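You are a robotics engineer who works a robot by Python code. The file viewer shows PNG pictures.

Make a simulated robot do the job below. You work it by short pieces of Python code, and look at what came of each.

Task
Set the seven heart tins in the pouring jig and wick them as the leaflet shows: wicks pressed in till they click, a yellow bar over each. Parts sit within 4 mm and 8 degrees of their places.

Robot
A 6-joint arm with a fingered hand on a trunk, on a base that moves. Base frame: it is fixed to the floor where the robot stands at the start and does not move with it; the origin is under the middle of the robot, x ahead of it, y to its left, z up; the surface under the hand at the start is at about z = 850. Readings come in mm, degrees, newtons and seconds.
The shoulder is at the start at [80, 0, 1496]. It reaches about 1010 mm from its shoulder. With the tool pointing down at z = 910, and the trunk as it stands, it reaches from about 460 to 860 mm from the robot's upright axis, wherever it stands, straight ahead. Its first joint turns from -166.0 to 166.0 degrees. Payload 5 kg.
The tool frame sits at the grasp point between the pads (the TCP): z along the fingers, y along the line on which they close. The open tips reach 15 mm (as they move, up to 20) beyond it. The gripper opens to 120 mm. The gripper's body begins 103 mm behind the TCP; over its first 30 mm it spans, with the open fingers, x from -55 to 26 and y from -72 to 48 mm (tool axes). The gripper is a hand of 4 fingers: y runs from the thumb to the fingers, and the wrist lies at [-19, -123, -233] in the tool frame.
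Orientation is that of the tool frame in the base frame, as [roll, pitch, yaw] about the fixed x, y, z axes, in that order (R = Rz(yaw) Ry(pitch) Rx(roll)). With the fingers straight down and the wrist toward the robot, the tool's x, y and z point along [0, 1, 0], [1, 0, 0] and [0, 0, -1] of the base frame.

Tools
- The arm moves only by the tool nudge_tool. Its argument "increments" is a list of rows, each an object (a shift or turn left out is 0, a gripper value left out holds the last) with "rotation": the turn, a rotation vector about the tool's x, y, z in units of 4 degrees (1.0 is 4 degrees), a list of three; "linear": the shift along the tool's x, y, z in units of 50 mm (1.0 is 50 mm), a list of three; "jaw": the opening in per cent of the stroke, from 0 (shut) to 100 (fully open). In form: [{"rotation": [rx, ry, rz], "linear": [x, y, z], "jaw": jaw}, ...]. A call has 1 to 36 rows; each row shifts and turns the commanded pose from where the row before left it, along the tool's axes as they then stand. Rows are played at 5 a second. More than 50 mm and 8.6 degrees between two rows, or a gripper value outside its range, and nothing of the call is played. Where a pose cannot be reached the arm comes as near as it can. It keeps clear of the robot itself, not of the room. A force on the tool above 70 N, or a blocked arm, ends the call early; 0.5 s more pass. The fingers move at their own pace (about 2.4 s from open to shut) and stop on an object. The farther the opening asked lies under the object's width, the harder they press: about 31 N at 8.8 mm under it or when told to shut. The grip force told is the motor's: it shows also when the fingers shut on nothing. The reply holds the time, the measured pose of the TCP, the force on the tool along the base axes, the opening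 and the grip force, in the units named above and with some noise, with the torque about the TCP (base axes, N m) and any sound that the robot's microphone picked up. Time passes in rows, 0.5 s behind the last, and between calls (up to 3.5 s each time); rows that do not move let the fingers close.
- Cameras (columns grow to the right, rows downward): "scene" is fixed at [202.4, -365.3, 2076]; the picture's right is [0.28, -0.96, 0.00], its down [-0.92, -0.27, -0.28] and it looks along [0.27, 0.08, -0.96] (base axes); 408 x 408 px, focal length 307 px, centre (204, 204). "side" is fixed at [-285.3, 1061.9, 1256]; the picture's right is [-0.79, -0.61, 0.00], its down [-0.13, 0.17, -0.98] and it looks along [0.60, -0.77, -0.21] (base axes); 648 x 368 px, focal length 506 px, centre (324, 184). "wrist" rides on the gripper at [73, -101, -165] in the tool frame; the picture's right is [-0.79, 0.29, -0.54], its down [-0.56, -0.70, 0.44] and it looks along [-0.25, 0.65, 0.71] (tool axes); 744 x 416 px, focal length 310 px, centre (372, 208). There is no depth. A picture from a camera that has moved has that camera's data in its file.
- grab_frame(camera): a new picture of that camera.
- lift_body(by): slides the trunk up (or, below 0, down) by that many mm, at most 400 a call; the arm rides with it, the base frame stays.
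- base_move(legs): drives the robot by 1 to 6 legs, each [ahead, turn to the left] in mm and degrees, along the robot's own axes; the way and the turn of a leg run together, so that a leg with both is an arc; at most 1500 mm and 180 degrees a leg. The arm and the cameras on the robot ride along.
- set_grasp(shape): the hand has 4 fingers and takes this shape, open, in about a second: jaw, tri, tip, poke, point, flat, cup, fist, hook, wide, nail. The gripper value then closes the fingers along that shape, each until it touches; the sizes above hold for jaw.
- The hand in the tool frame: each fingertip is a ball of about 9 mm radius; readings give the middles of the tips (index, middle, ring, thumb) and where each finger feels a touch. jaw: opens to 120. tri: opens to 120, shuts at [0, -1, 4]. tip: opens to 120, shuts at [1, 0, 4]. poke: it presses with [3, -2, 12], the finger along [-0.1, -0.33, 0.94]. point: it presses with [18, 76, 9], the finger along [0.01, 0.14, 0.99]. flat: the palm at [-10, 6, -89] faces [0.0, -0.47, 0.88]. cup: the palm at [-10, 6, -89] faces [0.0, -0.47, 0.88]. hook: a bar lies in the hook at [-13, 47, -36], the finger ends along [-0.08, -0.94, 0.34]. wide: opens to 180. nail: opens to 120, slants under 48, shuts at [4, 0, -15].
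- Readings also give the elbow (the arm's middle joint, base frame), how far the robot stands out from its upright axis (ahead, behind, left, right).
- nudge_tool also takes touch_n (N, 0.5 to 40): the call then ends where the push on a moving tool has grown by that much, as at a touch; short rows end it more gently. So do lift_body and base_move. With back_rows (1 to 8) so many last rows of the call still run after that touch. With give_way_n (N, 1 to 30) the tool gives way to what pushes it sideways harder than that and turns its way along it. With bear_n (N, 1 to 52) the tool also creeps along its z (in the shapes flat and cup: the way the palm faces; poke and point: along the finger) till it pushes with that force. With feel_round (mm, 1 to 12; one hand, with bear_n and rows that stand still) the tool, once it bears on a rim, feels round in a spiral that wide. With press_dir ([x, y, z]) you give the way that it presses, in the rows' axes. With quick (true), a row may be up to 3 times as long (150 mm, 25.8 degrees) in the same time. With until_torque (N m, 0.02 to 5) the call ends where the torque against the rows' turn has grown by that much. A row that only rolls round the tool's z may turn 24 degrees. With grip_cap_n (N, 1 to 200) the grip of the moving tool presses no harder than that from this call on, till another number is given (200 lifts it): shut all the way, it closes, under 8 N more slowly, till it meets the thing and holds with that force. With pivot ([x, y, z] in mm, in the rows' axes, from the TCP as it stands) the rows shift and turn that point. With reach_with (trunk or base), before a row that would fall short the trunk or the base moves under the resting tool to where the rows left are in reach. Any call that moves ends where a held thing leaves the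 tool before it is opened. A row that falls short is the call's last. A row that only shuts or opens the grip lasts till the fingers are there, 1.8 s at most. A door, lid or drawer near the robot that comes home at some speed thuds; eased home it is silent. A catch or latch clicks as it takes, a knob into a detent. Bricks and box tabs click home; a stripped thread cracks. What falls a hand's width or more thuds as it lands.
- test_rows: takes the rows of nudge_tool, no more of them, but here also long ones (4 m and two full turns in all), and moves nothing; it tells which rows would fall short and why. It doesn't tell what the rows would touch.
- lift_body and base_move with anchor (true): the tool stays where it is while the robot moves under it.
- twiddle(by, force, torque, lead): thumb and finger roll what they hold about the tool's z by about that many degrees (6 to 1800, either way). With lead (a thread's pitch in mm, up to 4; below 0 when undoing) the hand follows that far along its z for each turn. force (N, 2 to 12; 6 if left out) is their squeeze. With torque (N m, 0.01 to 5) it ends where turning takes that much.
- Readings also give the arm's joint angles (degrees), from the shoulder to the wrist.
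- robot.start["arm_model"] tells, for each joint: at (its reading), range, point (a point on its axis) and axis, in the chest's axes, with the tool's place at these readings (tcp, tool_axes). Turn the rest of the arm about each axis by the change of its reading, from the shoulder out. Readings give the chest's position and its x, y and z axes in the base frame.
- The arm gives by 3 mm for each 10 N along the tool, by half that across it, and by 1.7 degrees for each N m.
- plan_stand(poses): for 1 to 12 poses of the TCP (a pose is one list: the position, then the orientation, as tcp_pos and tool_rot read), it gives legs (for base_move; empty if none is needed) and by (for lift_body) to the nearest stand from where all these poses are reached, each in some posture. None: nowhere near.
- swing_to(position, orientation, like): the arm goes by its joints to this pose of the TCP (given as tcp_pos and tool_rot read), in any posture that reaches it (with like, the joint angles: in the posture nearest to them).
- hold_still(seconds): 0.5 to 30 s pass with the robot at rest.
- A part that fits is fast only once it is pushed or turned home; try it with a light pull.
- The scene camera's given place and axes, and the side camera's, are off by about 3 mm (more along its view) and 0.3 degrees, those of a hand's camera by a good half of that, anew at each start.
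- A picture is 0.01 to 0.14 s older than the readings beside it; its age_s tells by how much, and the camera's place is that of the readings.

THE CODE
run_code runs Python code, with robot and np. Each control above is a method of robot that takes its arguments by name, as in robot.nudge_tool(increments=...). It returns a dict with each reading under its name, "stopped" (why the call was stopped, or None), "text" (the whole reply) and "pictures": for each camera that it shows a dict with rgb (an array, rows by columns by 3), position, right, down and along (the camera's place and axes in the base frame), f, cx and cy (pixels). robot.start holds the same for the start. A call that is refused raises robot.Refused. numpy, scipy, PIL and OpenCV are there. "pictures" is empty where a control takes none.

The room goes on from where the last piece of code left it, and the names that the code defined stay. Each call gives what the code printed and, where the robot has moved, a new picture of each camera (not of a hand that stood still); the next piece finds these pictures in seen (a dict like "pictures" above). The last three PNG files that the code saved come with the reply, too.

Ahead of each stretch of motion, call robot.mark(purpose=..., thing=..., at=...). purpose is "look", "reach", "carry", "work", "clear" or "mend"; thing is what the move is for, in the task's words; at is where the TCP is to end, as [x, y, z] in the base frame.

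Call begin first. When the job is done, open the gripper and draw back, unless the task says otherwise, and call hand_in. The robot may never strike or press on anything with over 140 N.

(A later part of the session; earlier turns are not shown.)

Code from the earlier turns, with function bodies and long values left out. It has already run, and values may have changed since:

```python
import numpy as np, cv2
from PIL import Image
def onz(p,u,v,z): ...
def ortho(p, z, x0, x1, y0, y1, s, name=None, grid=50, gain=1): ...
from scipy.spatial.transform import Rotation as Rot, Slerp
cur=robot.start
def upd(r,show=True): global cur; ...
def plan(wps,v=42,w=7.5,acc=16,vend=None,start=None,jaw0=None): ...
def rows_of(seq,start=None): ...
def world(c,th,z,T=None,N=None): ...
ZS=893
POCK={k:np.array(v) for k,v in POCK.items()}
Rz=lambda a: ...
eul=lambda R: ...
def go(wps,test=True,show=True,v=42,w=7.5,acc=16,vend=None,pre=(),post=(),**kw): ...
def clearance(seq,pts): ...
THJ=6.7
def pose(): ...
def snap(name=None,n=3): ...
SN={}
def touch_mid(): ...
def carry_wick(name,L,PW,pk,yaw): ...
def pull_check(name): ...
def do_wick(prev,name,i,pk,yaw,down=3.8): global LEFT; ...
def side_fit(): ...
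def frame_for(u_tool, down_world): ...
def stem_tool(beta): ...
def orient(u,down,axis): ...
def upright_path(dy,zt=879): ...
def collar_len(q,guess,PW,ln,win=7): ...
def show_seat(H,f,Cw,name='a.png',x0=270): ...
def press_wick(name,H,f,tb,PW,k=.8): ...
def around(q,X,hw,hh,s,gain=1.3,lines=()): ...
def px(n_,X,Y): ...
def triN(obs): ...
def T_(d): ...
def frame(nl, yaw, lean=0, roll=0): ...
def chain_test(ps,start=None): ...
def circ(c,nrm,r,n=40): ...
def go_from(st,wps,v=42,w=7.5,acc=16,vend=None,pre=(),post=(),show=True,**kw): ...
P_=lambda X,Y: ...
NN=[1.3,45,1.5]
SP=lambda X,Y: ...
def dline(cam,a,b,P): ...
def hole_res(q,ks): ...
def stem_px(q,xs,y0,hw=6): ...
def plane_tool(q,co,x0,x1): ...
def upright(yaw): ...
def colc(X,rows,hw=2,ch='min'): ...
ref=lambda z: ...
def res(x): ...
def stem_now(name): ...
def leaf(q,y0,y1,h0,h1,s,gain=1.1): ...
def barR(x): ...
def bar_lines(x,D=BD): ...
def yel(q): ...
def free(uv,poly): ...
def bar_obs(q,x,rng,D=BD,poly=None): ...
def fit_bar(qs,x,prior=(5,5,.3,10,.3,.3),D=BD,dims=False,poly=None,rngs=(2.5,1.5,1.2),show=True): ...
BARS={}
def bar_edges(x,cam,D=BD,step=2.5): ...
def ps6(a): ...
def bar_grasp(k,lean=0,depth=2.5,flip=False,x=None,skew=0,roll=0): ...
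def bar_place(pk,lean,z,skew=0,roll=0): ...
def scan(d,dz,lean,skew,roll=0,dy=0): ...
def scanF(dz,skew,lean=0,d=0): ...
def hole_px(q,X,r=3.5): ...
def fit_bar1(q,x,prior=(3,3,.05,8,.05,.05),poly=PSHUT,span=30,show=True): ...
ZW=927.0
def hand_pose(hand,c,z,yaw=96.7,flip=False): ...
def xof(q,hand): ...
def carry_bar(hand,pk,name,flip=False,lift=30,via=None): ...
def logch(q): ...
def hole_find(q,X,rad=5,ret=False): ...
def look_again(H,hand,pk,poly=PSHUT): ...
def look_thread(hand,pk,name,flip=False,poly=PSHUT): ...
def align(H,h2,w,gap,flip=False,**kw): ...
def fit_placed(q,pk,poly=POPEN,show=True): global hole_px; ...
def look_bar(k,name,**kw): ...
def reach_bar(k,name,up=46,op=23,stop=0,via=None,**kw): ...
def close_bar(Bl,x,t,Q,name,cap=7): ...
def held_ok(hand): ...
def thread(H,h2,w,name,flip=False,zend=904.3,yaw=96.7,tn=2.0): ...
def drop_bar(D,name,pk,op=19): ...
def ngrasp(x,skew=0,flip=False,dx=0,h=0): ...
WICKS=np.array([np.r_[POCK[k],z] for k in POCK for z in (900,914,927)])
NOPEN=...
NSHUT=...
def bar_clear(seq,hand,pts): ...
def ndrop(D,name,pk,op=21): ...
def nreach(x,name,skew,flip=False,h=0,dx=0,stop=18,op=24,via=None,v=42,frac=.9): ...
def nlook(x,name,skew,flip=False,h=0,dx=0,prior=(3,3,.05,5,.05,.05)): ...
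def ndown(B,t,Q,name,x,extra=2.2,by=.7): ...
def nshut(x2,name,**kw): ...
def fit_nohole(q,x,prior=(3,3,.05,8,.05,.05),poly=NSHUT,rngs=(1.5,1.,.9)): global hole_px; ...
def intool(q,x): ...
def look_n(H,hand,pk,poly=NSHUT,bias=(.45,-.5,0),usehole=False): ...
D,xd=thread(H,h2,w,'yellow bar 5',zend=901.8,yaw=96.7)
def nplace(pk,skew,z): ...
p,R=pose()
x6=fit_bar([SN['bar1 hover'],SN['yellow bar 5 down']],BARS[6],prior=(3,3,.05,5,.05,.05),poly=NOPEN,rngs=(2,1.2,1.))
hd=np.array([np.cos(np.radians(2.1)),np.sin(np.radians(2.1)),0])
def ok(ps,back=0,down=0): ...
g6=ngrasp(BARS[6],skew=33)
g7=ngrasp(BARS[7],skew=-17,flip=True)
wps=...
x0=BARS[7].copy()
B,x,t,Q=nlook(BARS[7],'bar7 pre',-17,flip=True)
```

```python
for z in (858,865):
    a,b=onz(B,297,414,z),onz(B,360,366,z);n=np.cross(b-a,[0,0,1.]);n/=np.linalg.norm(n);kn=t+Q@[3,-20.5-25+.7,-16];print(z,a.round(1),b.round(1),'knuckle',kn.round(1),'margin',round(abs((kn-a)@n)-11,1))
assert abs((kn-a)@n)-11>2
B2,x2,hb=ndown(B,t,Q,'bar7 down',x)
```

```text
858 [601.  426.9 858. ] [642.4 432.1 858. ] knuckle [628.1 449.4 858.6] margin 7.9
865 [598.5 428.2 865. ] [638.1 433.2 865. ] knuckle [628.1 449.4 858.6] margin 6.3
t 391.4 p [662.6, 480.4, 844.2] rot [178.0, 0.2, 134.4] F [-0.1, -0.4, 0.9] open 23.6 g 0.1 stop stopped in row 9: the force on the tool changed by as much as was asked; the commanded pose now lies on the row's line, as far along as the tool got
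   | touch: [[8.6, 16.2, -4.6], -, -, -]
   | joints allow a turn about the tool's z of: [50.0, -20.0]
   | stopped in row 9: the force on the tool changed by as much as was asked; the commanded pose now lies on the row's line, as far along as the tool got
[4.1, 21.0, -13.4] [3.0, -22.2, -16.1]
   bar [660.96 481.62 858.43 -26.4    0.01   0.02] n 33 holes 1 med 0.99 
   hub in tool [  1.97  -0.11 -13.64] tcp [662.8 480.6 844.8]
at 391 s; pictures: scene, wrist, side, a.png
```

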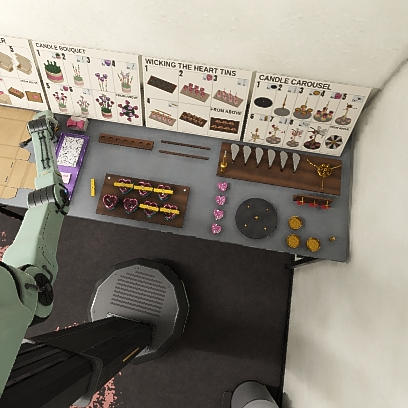

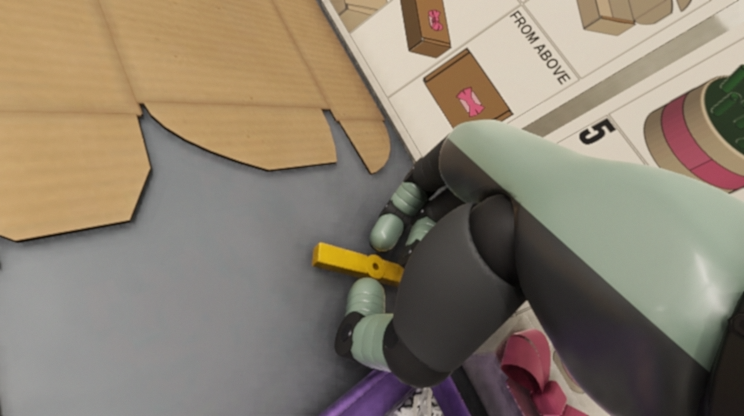

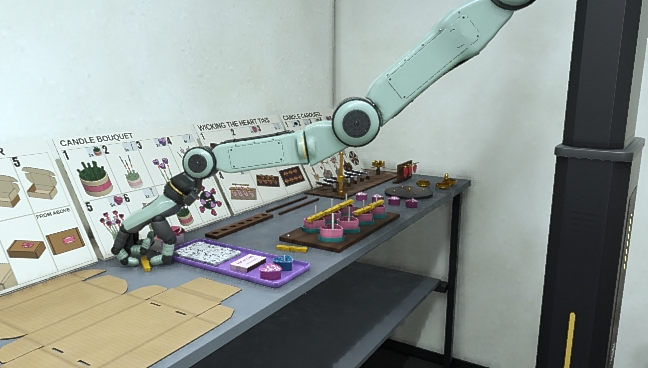

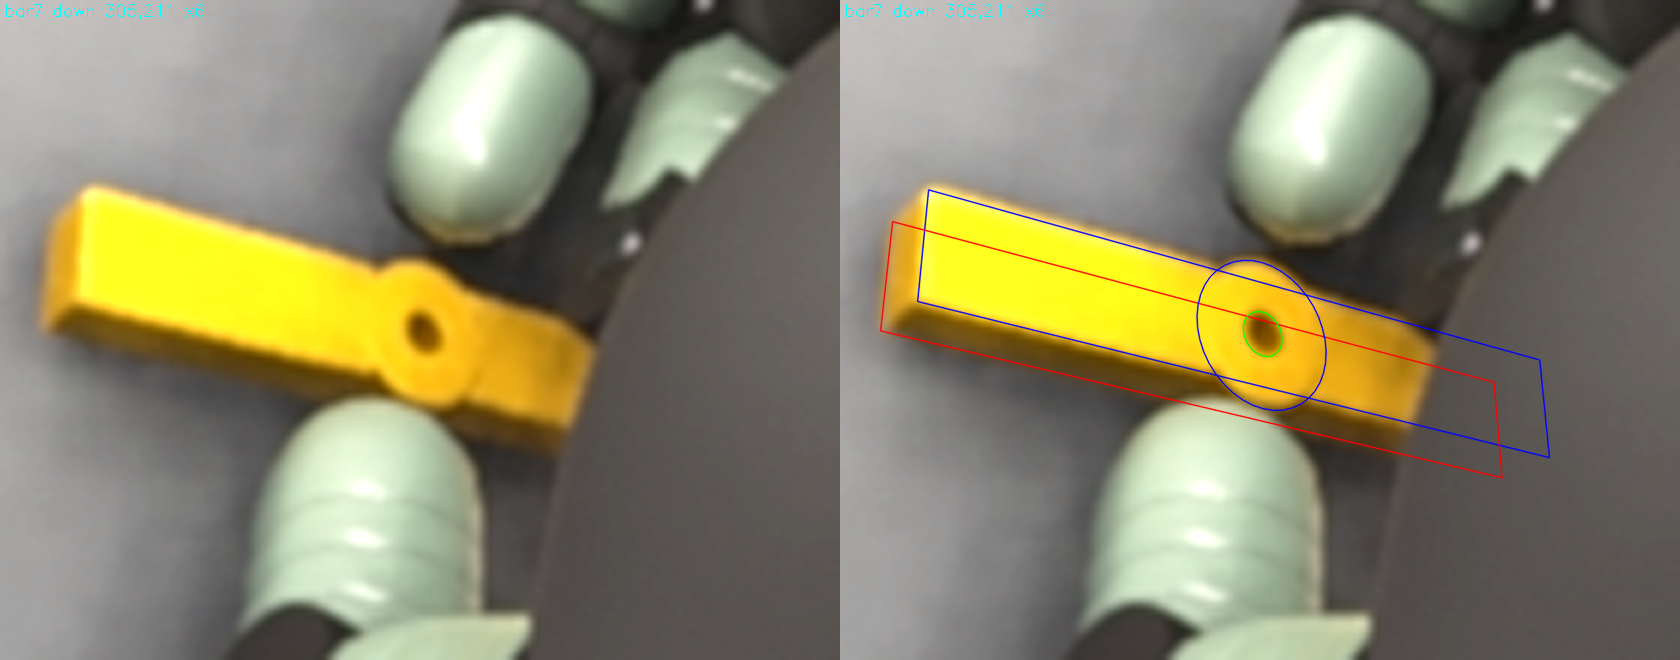

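```python
def nshut(x2,name,pre=(),span=9,**kw):
    upd(robot.nudge_tool(increments=list(pre)+[{'jaw':0},{},{}],grip_cap_n=6,**kw));print(cur['fingertips'][0],cur['fingertips'][3])
    G=snap(name,5);xg=fit_bar1(G,x2,prior=(3,3,.05,8,.05,.05),poly=NSHUT,span=span);hand=intool(G,xg);print('   hole in tool',hand[0].round(2),eul(hand[1]))
    Image.fromarray(np.hstack([around(G,xg[:3],70,55,6,1.4),around(G,xg[:3],70,55,6,1.4,bar_lines(xg))])).save('a.png');return G,hand
G,hand=nshut(x2,'bar7 grip',pre=[{'linear':[-1.5/50,.3/50,0]}],bear_n=2)
```

```text
t 392.9 p [663.5, 478.8, 843.1] rot [178.0, 0.0, 134.4] F [0.1, 0.2, 2.3] open 9.5 g 5.7 stop None
   | mean force: [0.48, 0.46, 2.22]
   | touch: [[3.6, 5.1, -10.2], -, -, [3.3, -9.2, -15.0]]
   | joints allow a turn about the tool's z of: [50.0, -20.0]
[5.1, 11.5, -15.5] [3.7, -17.5, -16.9]
   bar [659.73 480.92 858.44 -25.34   0.01   0.02] n 36 holes 1 med 0.38 
   hole in tool [  4.09  -1.45 -14.89] [178.2  -0.8 159.8]
at 393 s; pictures: scene, wrist, side, a.png
```

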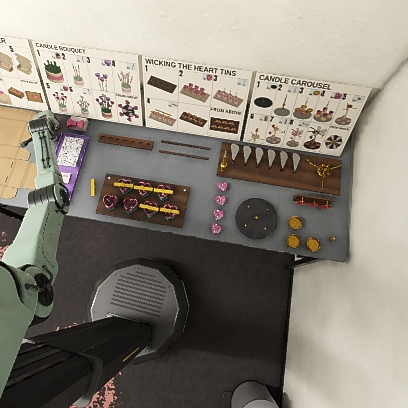

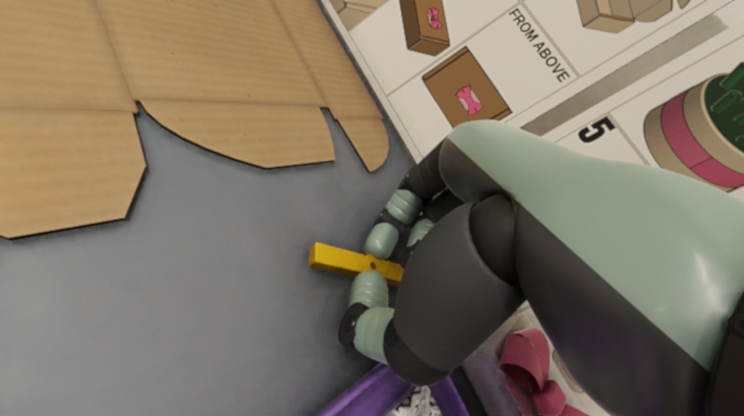

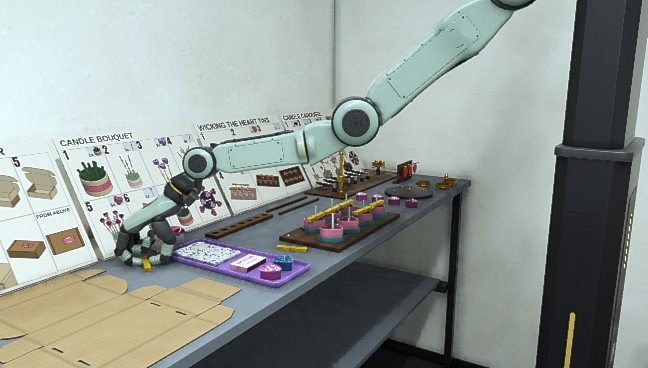

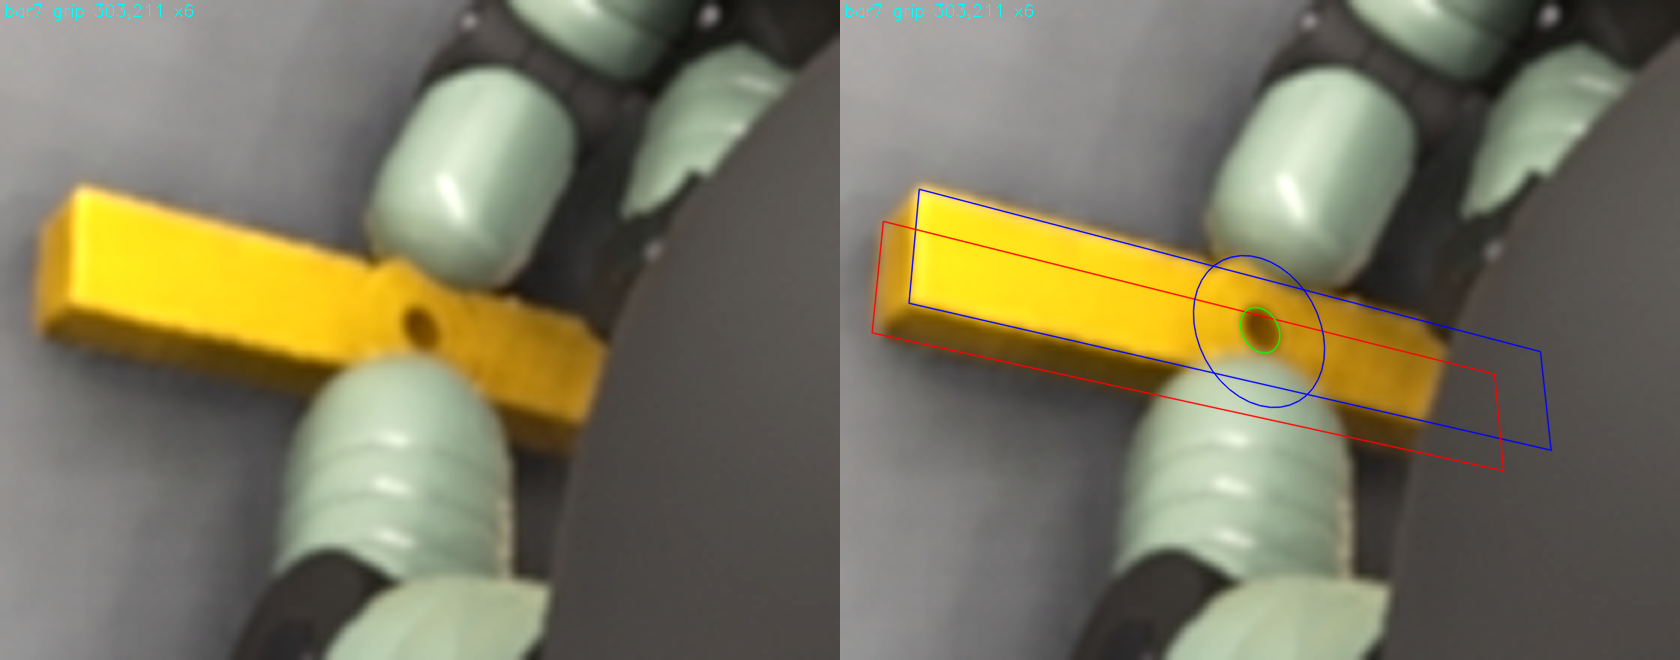

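```python
hand=(hand[0],hand[1]@Rz(180))
tB,QB=hand_pose(hand,POCK['F2'],ZW+13);print(tB.round(1),eul(QB))
robot.mark(purpose='carry',thing='yellow bar 6',at=(tB-[0,0,39]).tolist())
p,R=pose();S_=Slerp([0,1],Rot.from_matrix([R,QB]));tE=tB+hd*35+[0,0,16]
st=(p+[0,0,17],R);seq=[(p+[0,0,h],R,None) for h in (3,9,17)]
seq+=plan([(p+[-3,-5,62],R,28),(np.array([545,195,943.]),S_(.7).as_matrix(),90),(tE,QB,0)],38,7,14,6,start=st)
print(len(seq),bar_clear(seq,hand,WICKS),clearance(seq,WICKS),[s[0].round(0).tolist() for s in seq])
rows=rows_of(seq);tt=robot.test_rows(increments=rows)['text'];assert 'every row' in tt,tt
upd(robot.nudge_tool(increments=rows));assert cur['stopped'] is None and touch_mid()[1]==2
upd(robot.base_move(legs=[[-35,0]]));print(cur['robot x, y, heading'])
U=snap('bar7 near',5);xu=xof(U,hand);Image.fromarray(np.hstack([around(U,xu[:3]-[0,0,25],70,55,6,1.4),around(U,xu[:3]-[0,0,25],70,55,6,1.4,bar_lines(xu)+[(world(POCK['F2'],THJ,ZS)[0],(0,255,0))])])).save('a.png')
```

```text
[439.7  20.1 925.2] [178.    0.1  76.5]
22 21.7 (np.float64(19.0), 21, 4) [[664.0, 479.0, 847.0], [664.0, 479.0, 853.0], [664.0, 479.0, 861.0], [663.0, 478.0, 869.0], [662.0, 475.0, 889.0], [652.0, 452.0, 908.0], [638.0, 419.0, 913.0], [624.0, 385.0, 918.0], [610.0, 352.0, 922.0], [597.0, 319.0, 926.0], [583.0, 286.0, 931.0], [569.0, 253.0, 935.0], [555.0, 219.0, 938.0], [541.0, 186.0, 941.0], [528.0, 152.0, 942.0], [514.0, 119.0, 942.0], [503.0, 90.0, 942.0], [493.0, 66.0, 942.0], [485.0, 48.0, 941.0], [480.0, 34.0, 941.0], [476.0, 25.0, 941.0], [475.0, 21.0, 941.0]]
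t 397.8 p [474.2, 20.6, 939.5] rot [177.9, 0.2, 76.9] F [0.2, -0.4, 0.3] open 7.9 g 6.2 stop None
   | touch: [[3.3, 4.9, -11.9], -, -, [3.0, -8.3, -13.3]]
   | joints allow a turn about the tool's z of: [60.0, -90.0]
t 399.2 p [442.3, 19.5, 939.2] rot [178.3, 0.1, 76.5] F [1.0, -0.1, 0.0] open 7.9 g 6.1 stop None
   | touch: [[3.0, 4.4, -12.0], -, -, [2.7, -10.4, -15.2]]
[-32.6, -8.4, 2.2]
at 399 s; pictures: scene, wrist, side, a.png
```

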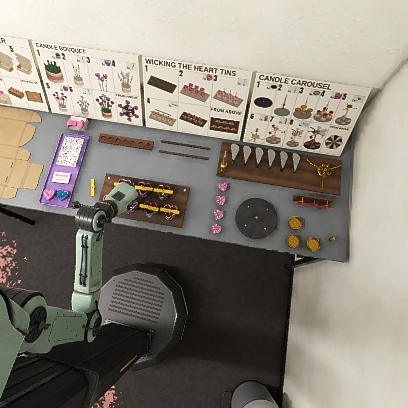

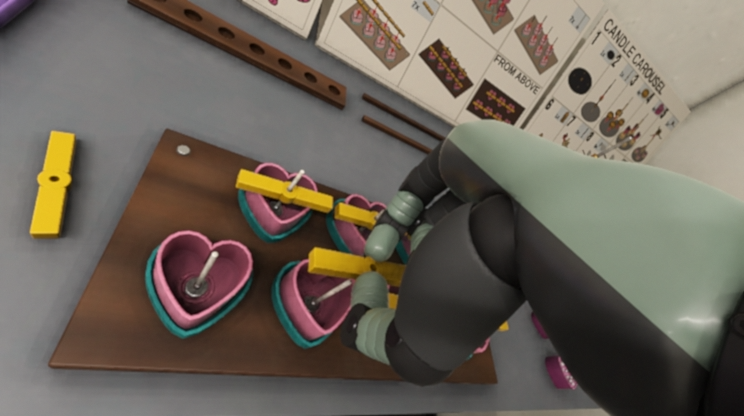

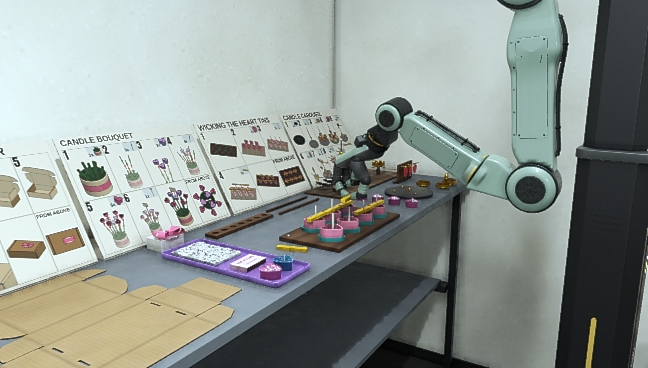

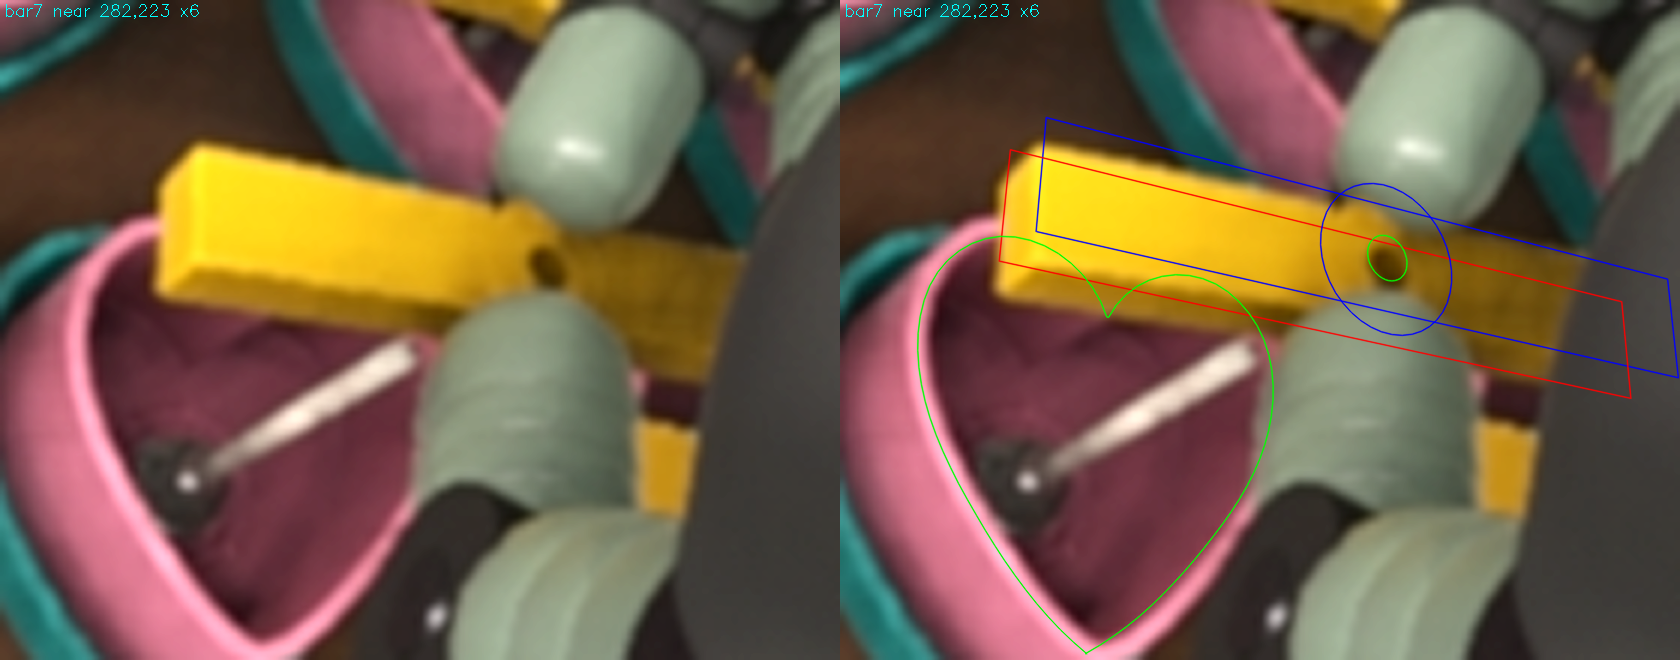

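```python
H,h2,f,w=look_again(U,(hand[0]+[0,0,.8],hand[1]),'F2',NSHUT)
print(fit_bar([U],xof(U,h2),prior=(3,3,.5,8,10,15),poly=NSHUT,rngs=(1.2,.9)).round(2))
t1,Q1=hand_pose(h2,w,ZW+8+4.5);t2,Q2=hand_pose(h2,w,900);print(chain_test([(t1,Q1),(t2,Q2)])[:80])
go_from(H['tcp'],[(t1+[0,0,4],Q1,3),(t1,Q1,0)],v=6,w=2.5,acc=4);assert cur['stopped'] is None
H,h2,f,w=look_thread(h2,'F2','bar7 hover',poly=NSHUT)
```

```text
bar [440.38  22.76 953.68  99.08   0.17   0.2 ] n 33 holes 1 med 0.45 
   hole r 2.23 n 24 score 35.3
   hole in tool [  3.32  -2.03 -14.11] [-178.2    0.8  -22.6]
   tin c [439.67  23.33] th 8.00 z 893.0 n 34 rms 0.17 | stem lat -0.1 [-0.1, -0.1, -0.2, -0.2, -0.2, -0.3, -0.2, -0.2, -0.1, -0.1, -0.2, -0.1, -0.1, -0.1, -0.1, -0.3, -0.3, -0.2, -0.1, -0.1, -0.1, -0.0, -0.1, -0.2, -0.1] dir [-0.74 -0.67] | collar lat/along -0.01 -0.76 52
   hole - wick [ 0.96 -0.97] gap 18.7 bar yaw 99.1 tilt [0.2 0.2]
   bar [440.29  22.78 953.8   97.29  -3.73  -2.64] n 32 holes 1 med 0.39 
[440.29  22.78 953.8   97.29  -3.73  -2.64]
every row is in reach
fingertips at the last pose, as now bent (base frame): [[4
t 400.3 p [439.0, 19.3, 925.0] rot [178.2, 0.0, 74.2] F [0.1, 0.2, 0.1] open 8.4 g 6.6 stop None
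   | touch: [[5.2, 5.1, -14.0], -, -, [3.1, -10.1, -15.0]]
   | joints allow a turn about the tool's z of: [60.0, -100.0]
   rows 4
   bar [437.52  24.3  939.    95.34   0.08   0.14] n 34 holes 1 med 0.62 
   hole r 2.2 n 24 score 39.6
   hole in tool [  3.86  -1.73 -14.12] [-178.2    0.8  -21.2]
   tin c [439.35  24.11] th 5.80 z 893.0 n 25 rms 0.13 | stem lat 1.2 [1.2, 1.2, 1.2, 1.1, 1.1, 1.1, 1.0, 1.0, 1.0, 1.0, 0.9, 1.0, 1.2, 1.3, 1.2, 1.2, 1.3, 1.3, 1.0] dir [-0.75 -0.66] | collar lat/along 0.78 -0.41 8
   hole - wick [-0.77  0.82] gap 4.0 bar yaw 95.3 tilt [0.1 0.1]
at 400 s; pictures: scene, wrist, side, a.png
```

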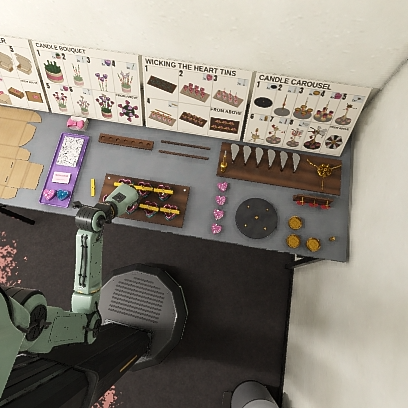

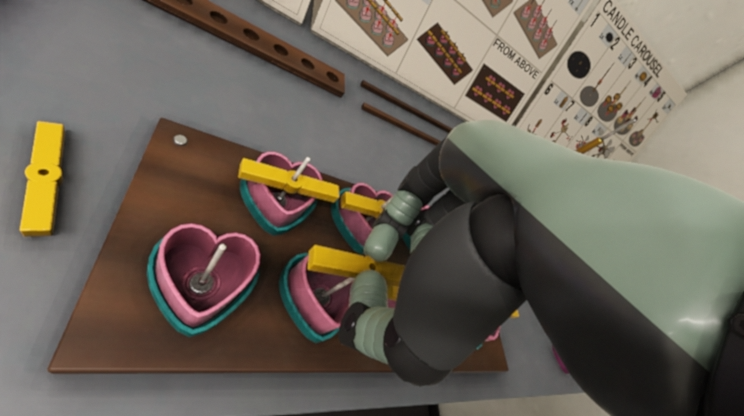

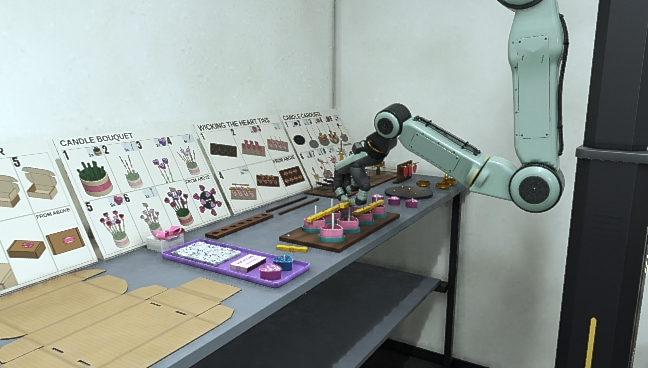

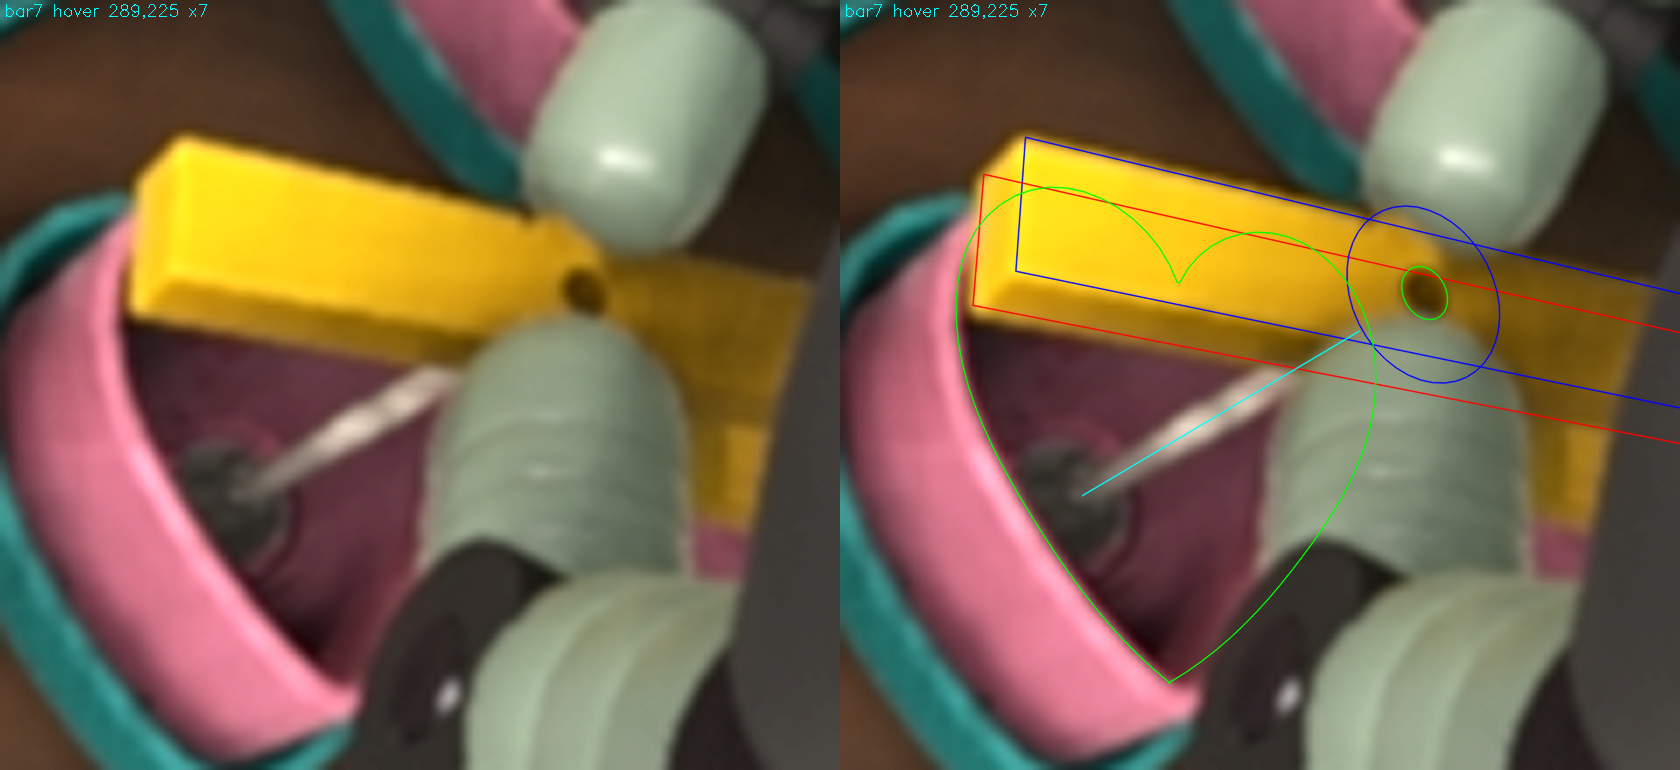

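```python
D,xd=thread(H,h2,w,'yellow bar 6',zend=901.8,yaw=96.2)
```

```text
t 403.2 p [440.9, 18.5, 888.7] rot [177.7, 0.0, 75.1] F [0.2, 0.1, -1.2] open 8.4 g 6.4 stop None
   | touch: [[5.5, 5.4, -14.8], -, -, [2.9, -9.4, -15.3]]
   | joints allow a turn about the tool's z of: [70.0, -110.0]
   rows 13 bar bottom z 894.8
at 403 s; pictures: scene, wrist, side, a.png
```

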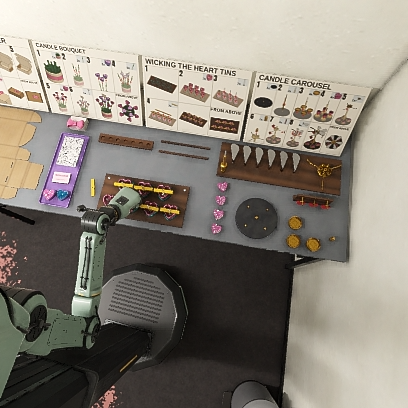

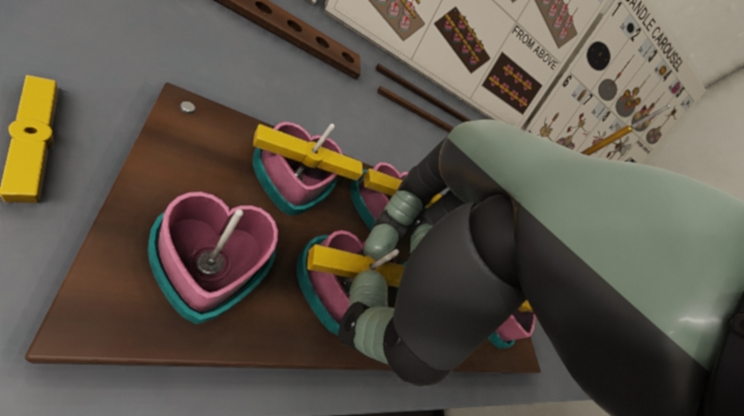

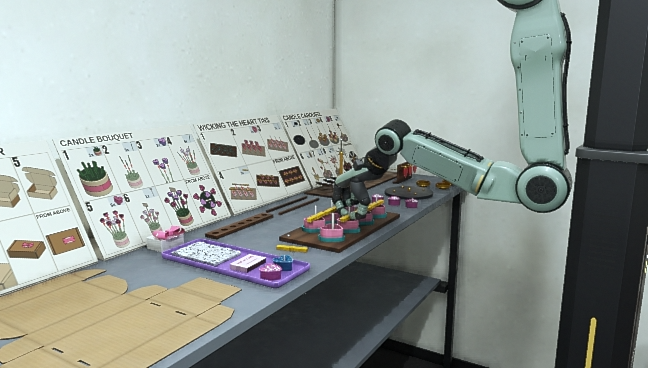

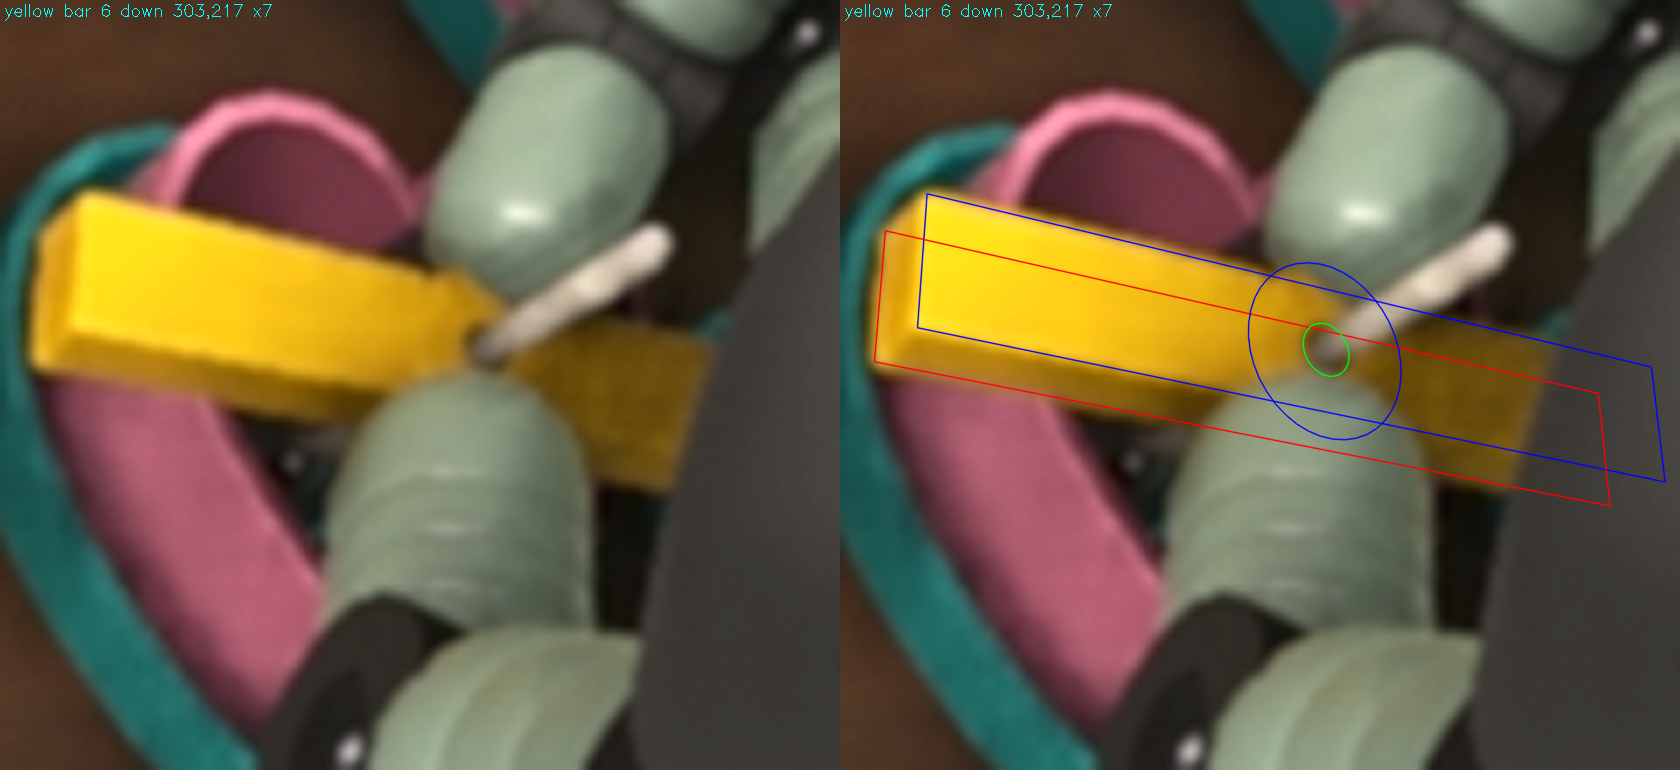

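```python
E,y=ndrop(D,'yellow bar 6','F2')
x6=fit_bar([SN['bar7 near'],SN['bar7 hover']],BARS[6],prior=(3,3,.05,5,.05,.05),poly=NOPEN,rngs=(2,1.2,1.));print(x6.round(1))
q=SN['bar7 hover'];a,b=onz(q,160.5,119,863),onz(q,49,370,863);n=np.cross(b-a,[0,0,1.]);n/=np.linalg.norm(n);print(a.round(1),b.round(1),n.round(3),'hub to edge',((x6[:3]-a)@n).round(1))
Image.fromarray(ortho(q,863,380,560,120,250,6,grid=10,gain=1.4)).save('a.png')
for sk in (20,26,30,34):
    t,Q=ngrasp(x6,skew=sk);kn=t+Q@[4,21+20+.7,-16];print(sk,eul(Q),'margin',round(abs((kn-a)@n)-10,1),clearance([(t,Q,0)],np.array([np.r_[POCK[k]+30*np.array([np.cos(u),np.sin(u)]),893] for k in ('F1','B1') for u in np.arange(0,6.3,.3)]+list(WICKS))))
```

```text
t 404.7 p [441.1, 18.6, 889.0] rot [177.6, 0.2, 75.0] F [0.6, 0.1, 0.5] open 21.9 g 0.0 stop None
   | mean force: [0.05, 0.0, -0.12]
   | joints allow a turn about the tool's z of: [70.0, -110.0]
   bar [438.51  26.1  901.01  94.58   0.    -0.01] n 35 holes 0 med 0.83 
   bar [473.68 209.26 858.42  22.37   0.01   0.02] n 112 holes 2 med 1.35 
[473.7 209.3 858.4  22.4   0.    0. ]
[543.3 174.8 863. ] [373.2 155.3 863. ] [-0.114  0.993  0.   ] hub to edge 42.1
20 [178.1  -0.1  40.7] margin -1.7 (np.float64(21.0), 0, 1)
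26 [178.1  -0.1  46.7] margin 1.0 (np.float64(25.5), 0, 1)
30 [178.1  -0.1  50.7] margin 3.0 (np.float64(27.8), 0, 1)
34 [178.1  -0.1  54.7] margin 5.1 (np.float64(29.7), 0, 1)
at 405 s; pictures: scene, wrist, side, c.png, a.png
```

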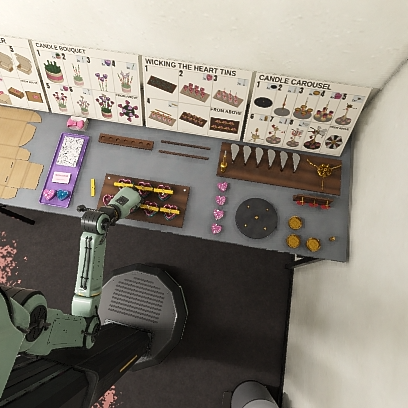

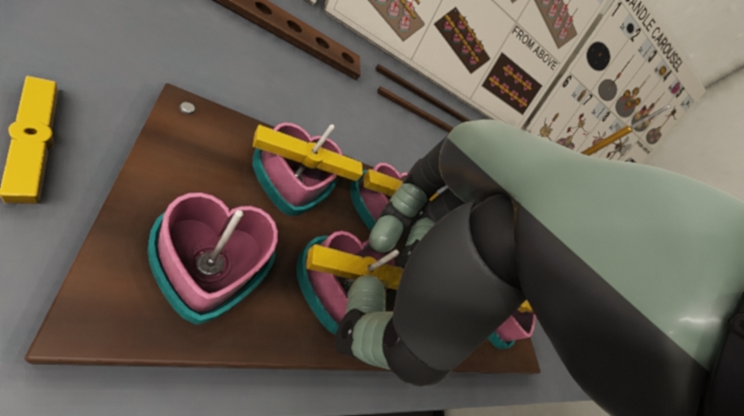

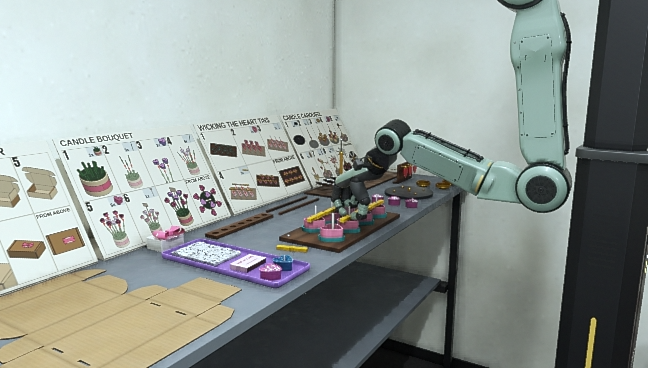

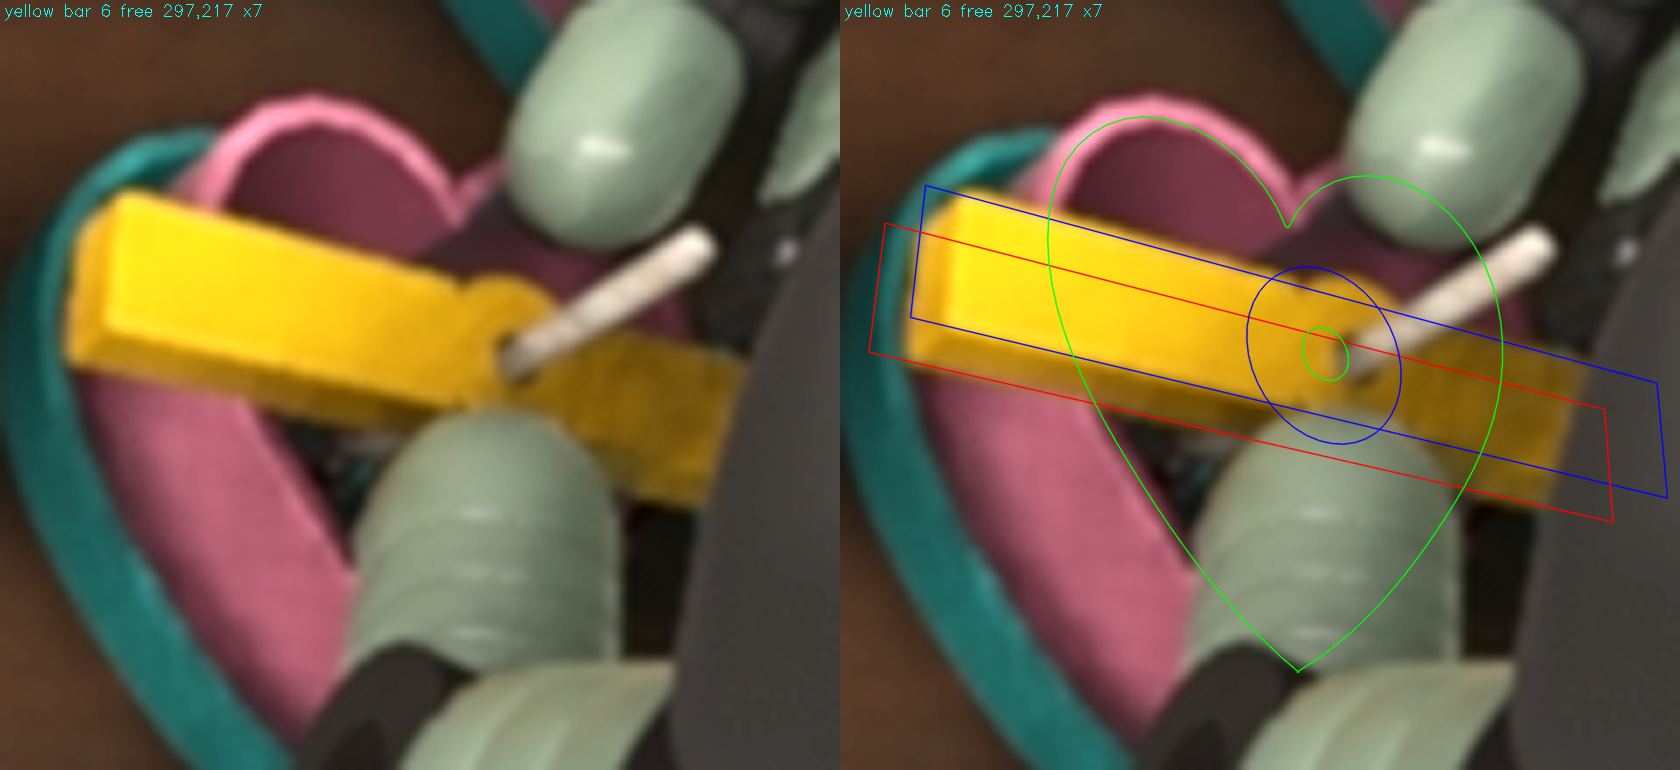

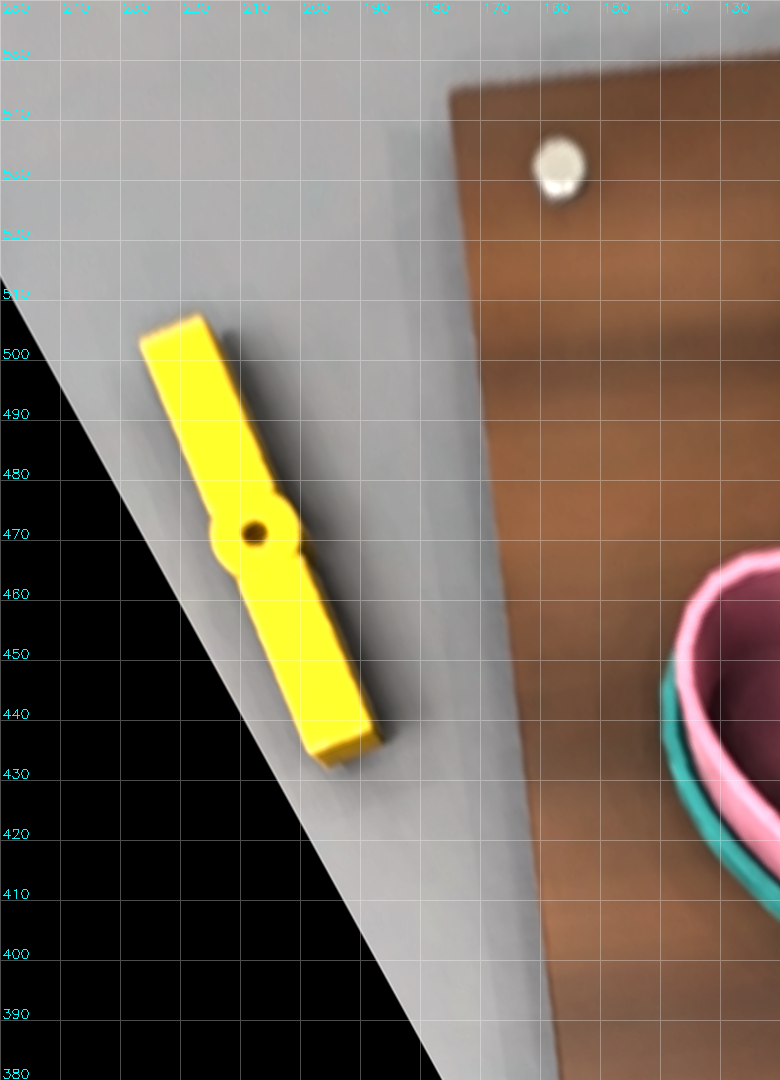

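```python
SK=31
wps,t,Q=nreach(x6,'yellow bar 7',SK,stop=22,op=23,via=lambda S_:[(np.array([466,178,940.]),S_(.9).as_matrix(),30,23)],frac=1)
wps=[w_[:3] for w_ in wps]
RIMS=np.array([np.r_[POCK[k]+31*np.array([np.cos(u),np.sin(u)]),893] for k in ('F1','B1') for u in np.arange(0,6.3,.3)]+[np.r_[POCK['B1']+d*np.array([-.16,.987]),901] for d in range(-38,39,6)])
seq=plan(wps,40,7.5,10,6);print(clearance(seq[3:],WICKS),clearance(seq[3:],RIMS))
assert clearance(seq[3:],WICKS)[0]>10 and clearance(seq[3:],RIMS)[0]>10
go(wps,v=40,acc=10,vend=6)
B,x,t,Q=nlook(x6,'bar6 pre',SK)
Image.fromarray(around(B,x[:3]+[10,-15,0],110,90,5,1.5,[([a,b],(0,255,0))])).save('b.png')
```

```text
13 [[440.0, 18.0, 895.0], [440.0, 18.0, 909.0], [440.0, 18.0, 932.0], [444.0, 44.0, 942.0], [451.0, 82.0, 941.0], [457.0, 121.0, 941.0], [462.0, 156.0, 940.0], [467.0, 183.0, 929.0], [469.0, 199.0, 910.0], [470.0, 205.0, 892.0], [471.0, 207.0, 878.0], [471.0, 207.0, 870.0], [471.0, 207.0, 866.0]]
(np.float64(19.1), 1, 4) (np.float64(28.7), 9, 1)
t 407.8 p [471.9, 207.6, 866.9] rot [178.2, 0.0, 51.5] F [0.4, -0.5, -0.6] open 21.5 g 0.2 stop None
   | joints allow a turn about the tool's z of: [30.0, -170.0]
   rows 13 err [0.5 0.7 0.6]
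   bar [473.04 208.51 858.43  24.25   0.01   0.01] n 28 holes 1 med 1.05 
   to go (tool) [-1.8  0.1 22.6] turn [-0.1  0.1 -2.1]
at 408 s; pictures: scene, wrist, side, a.png, b.png
```

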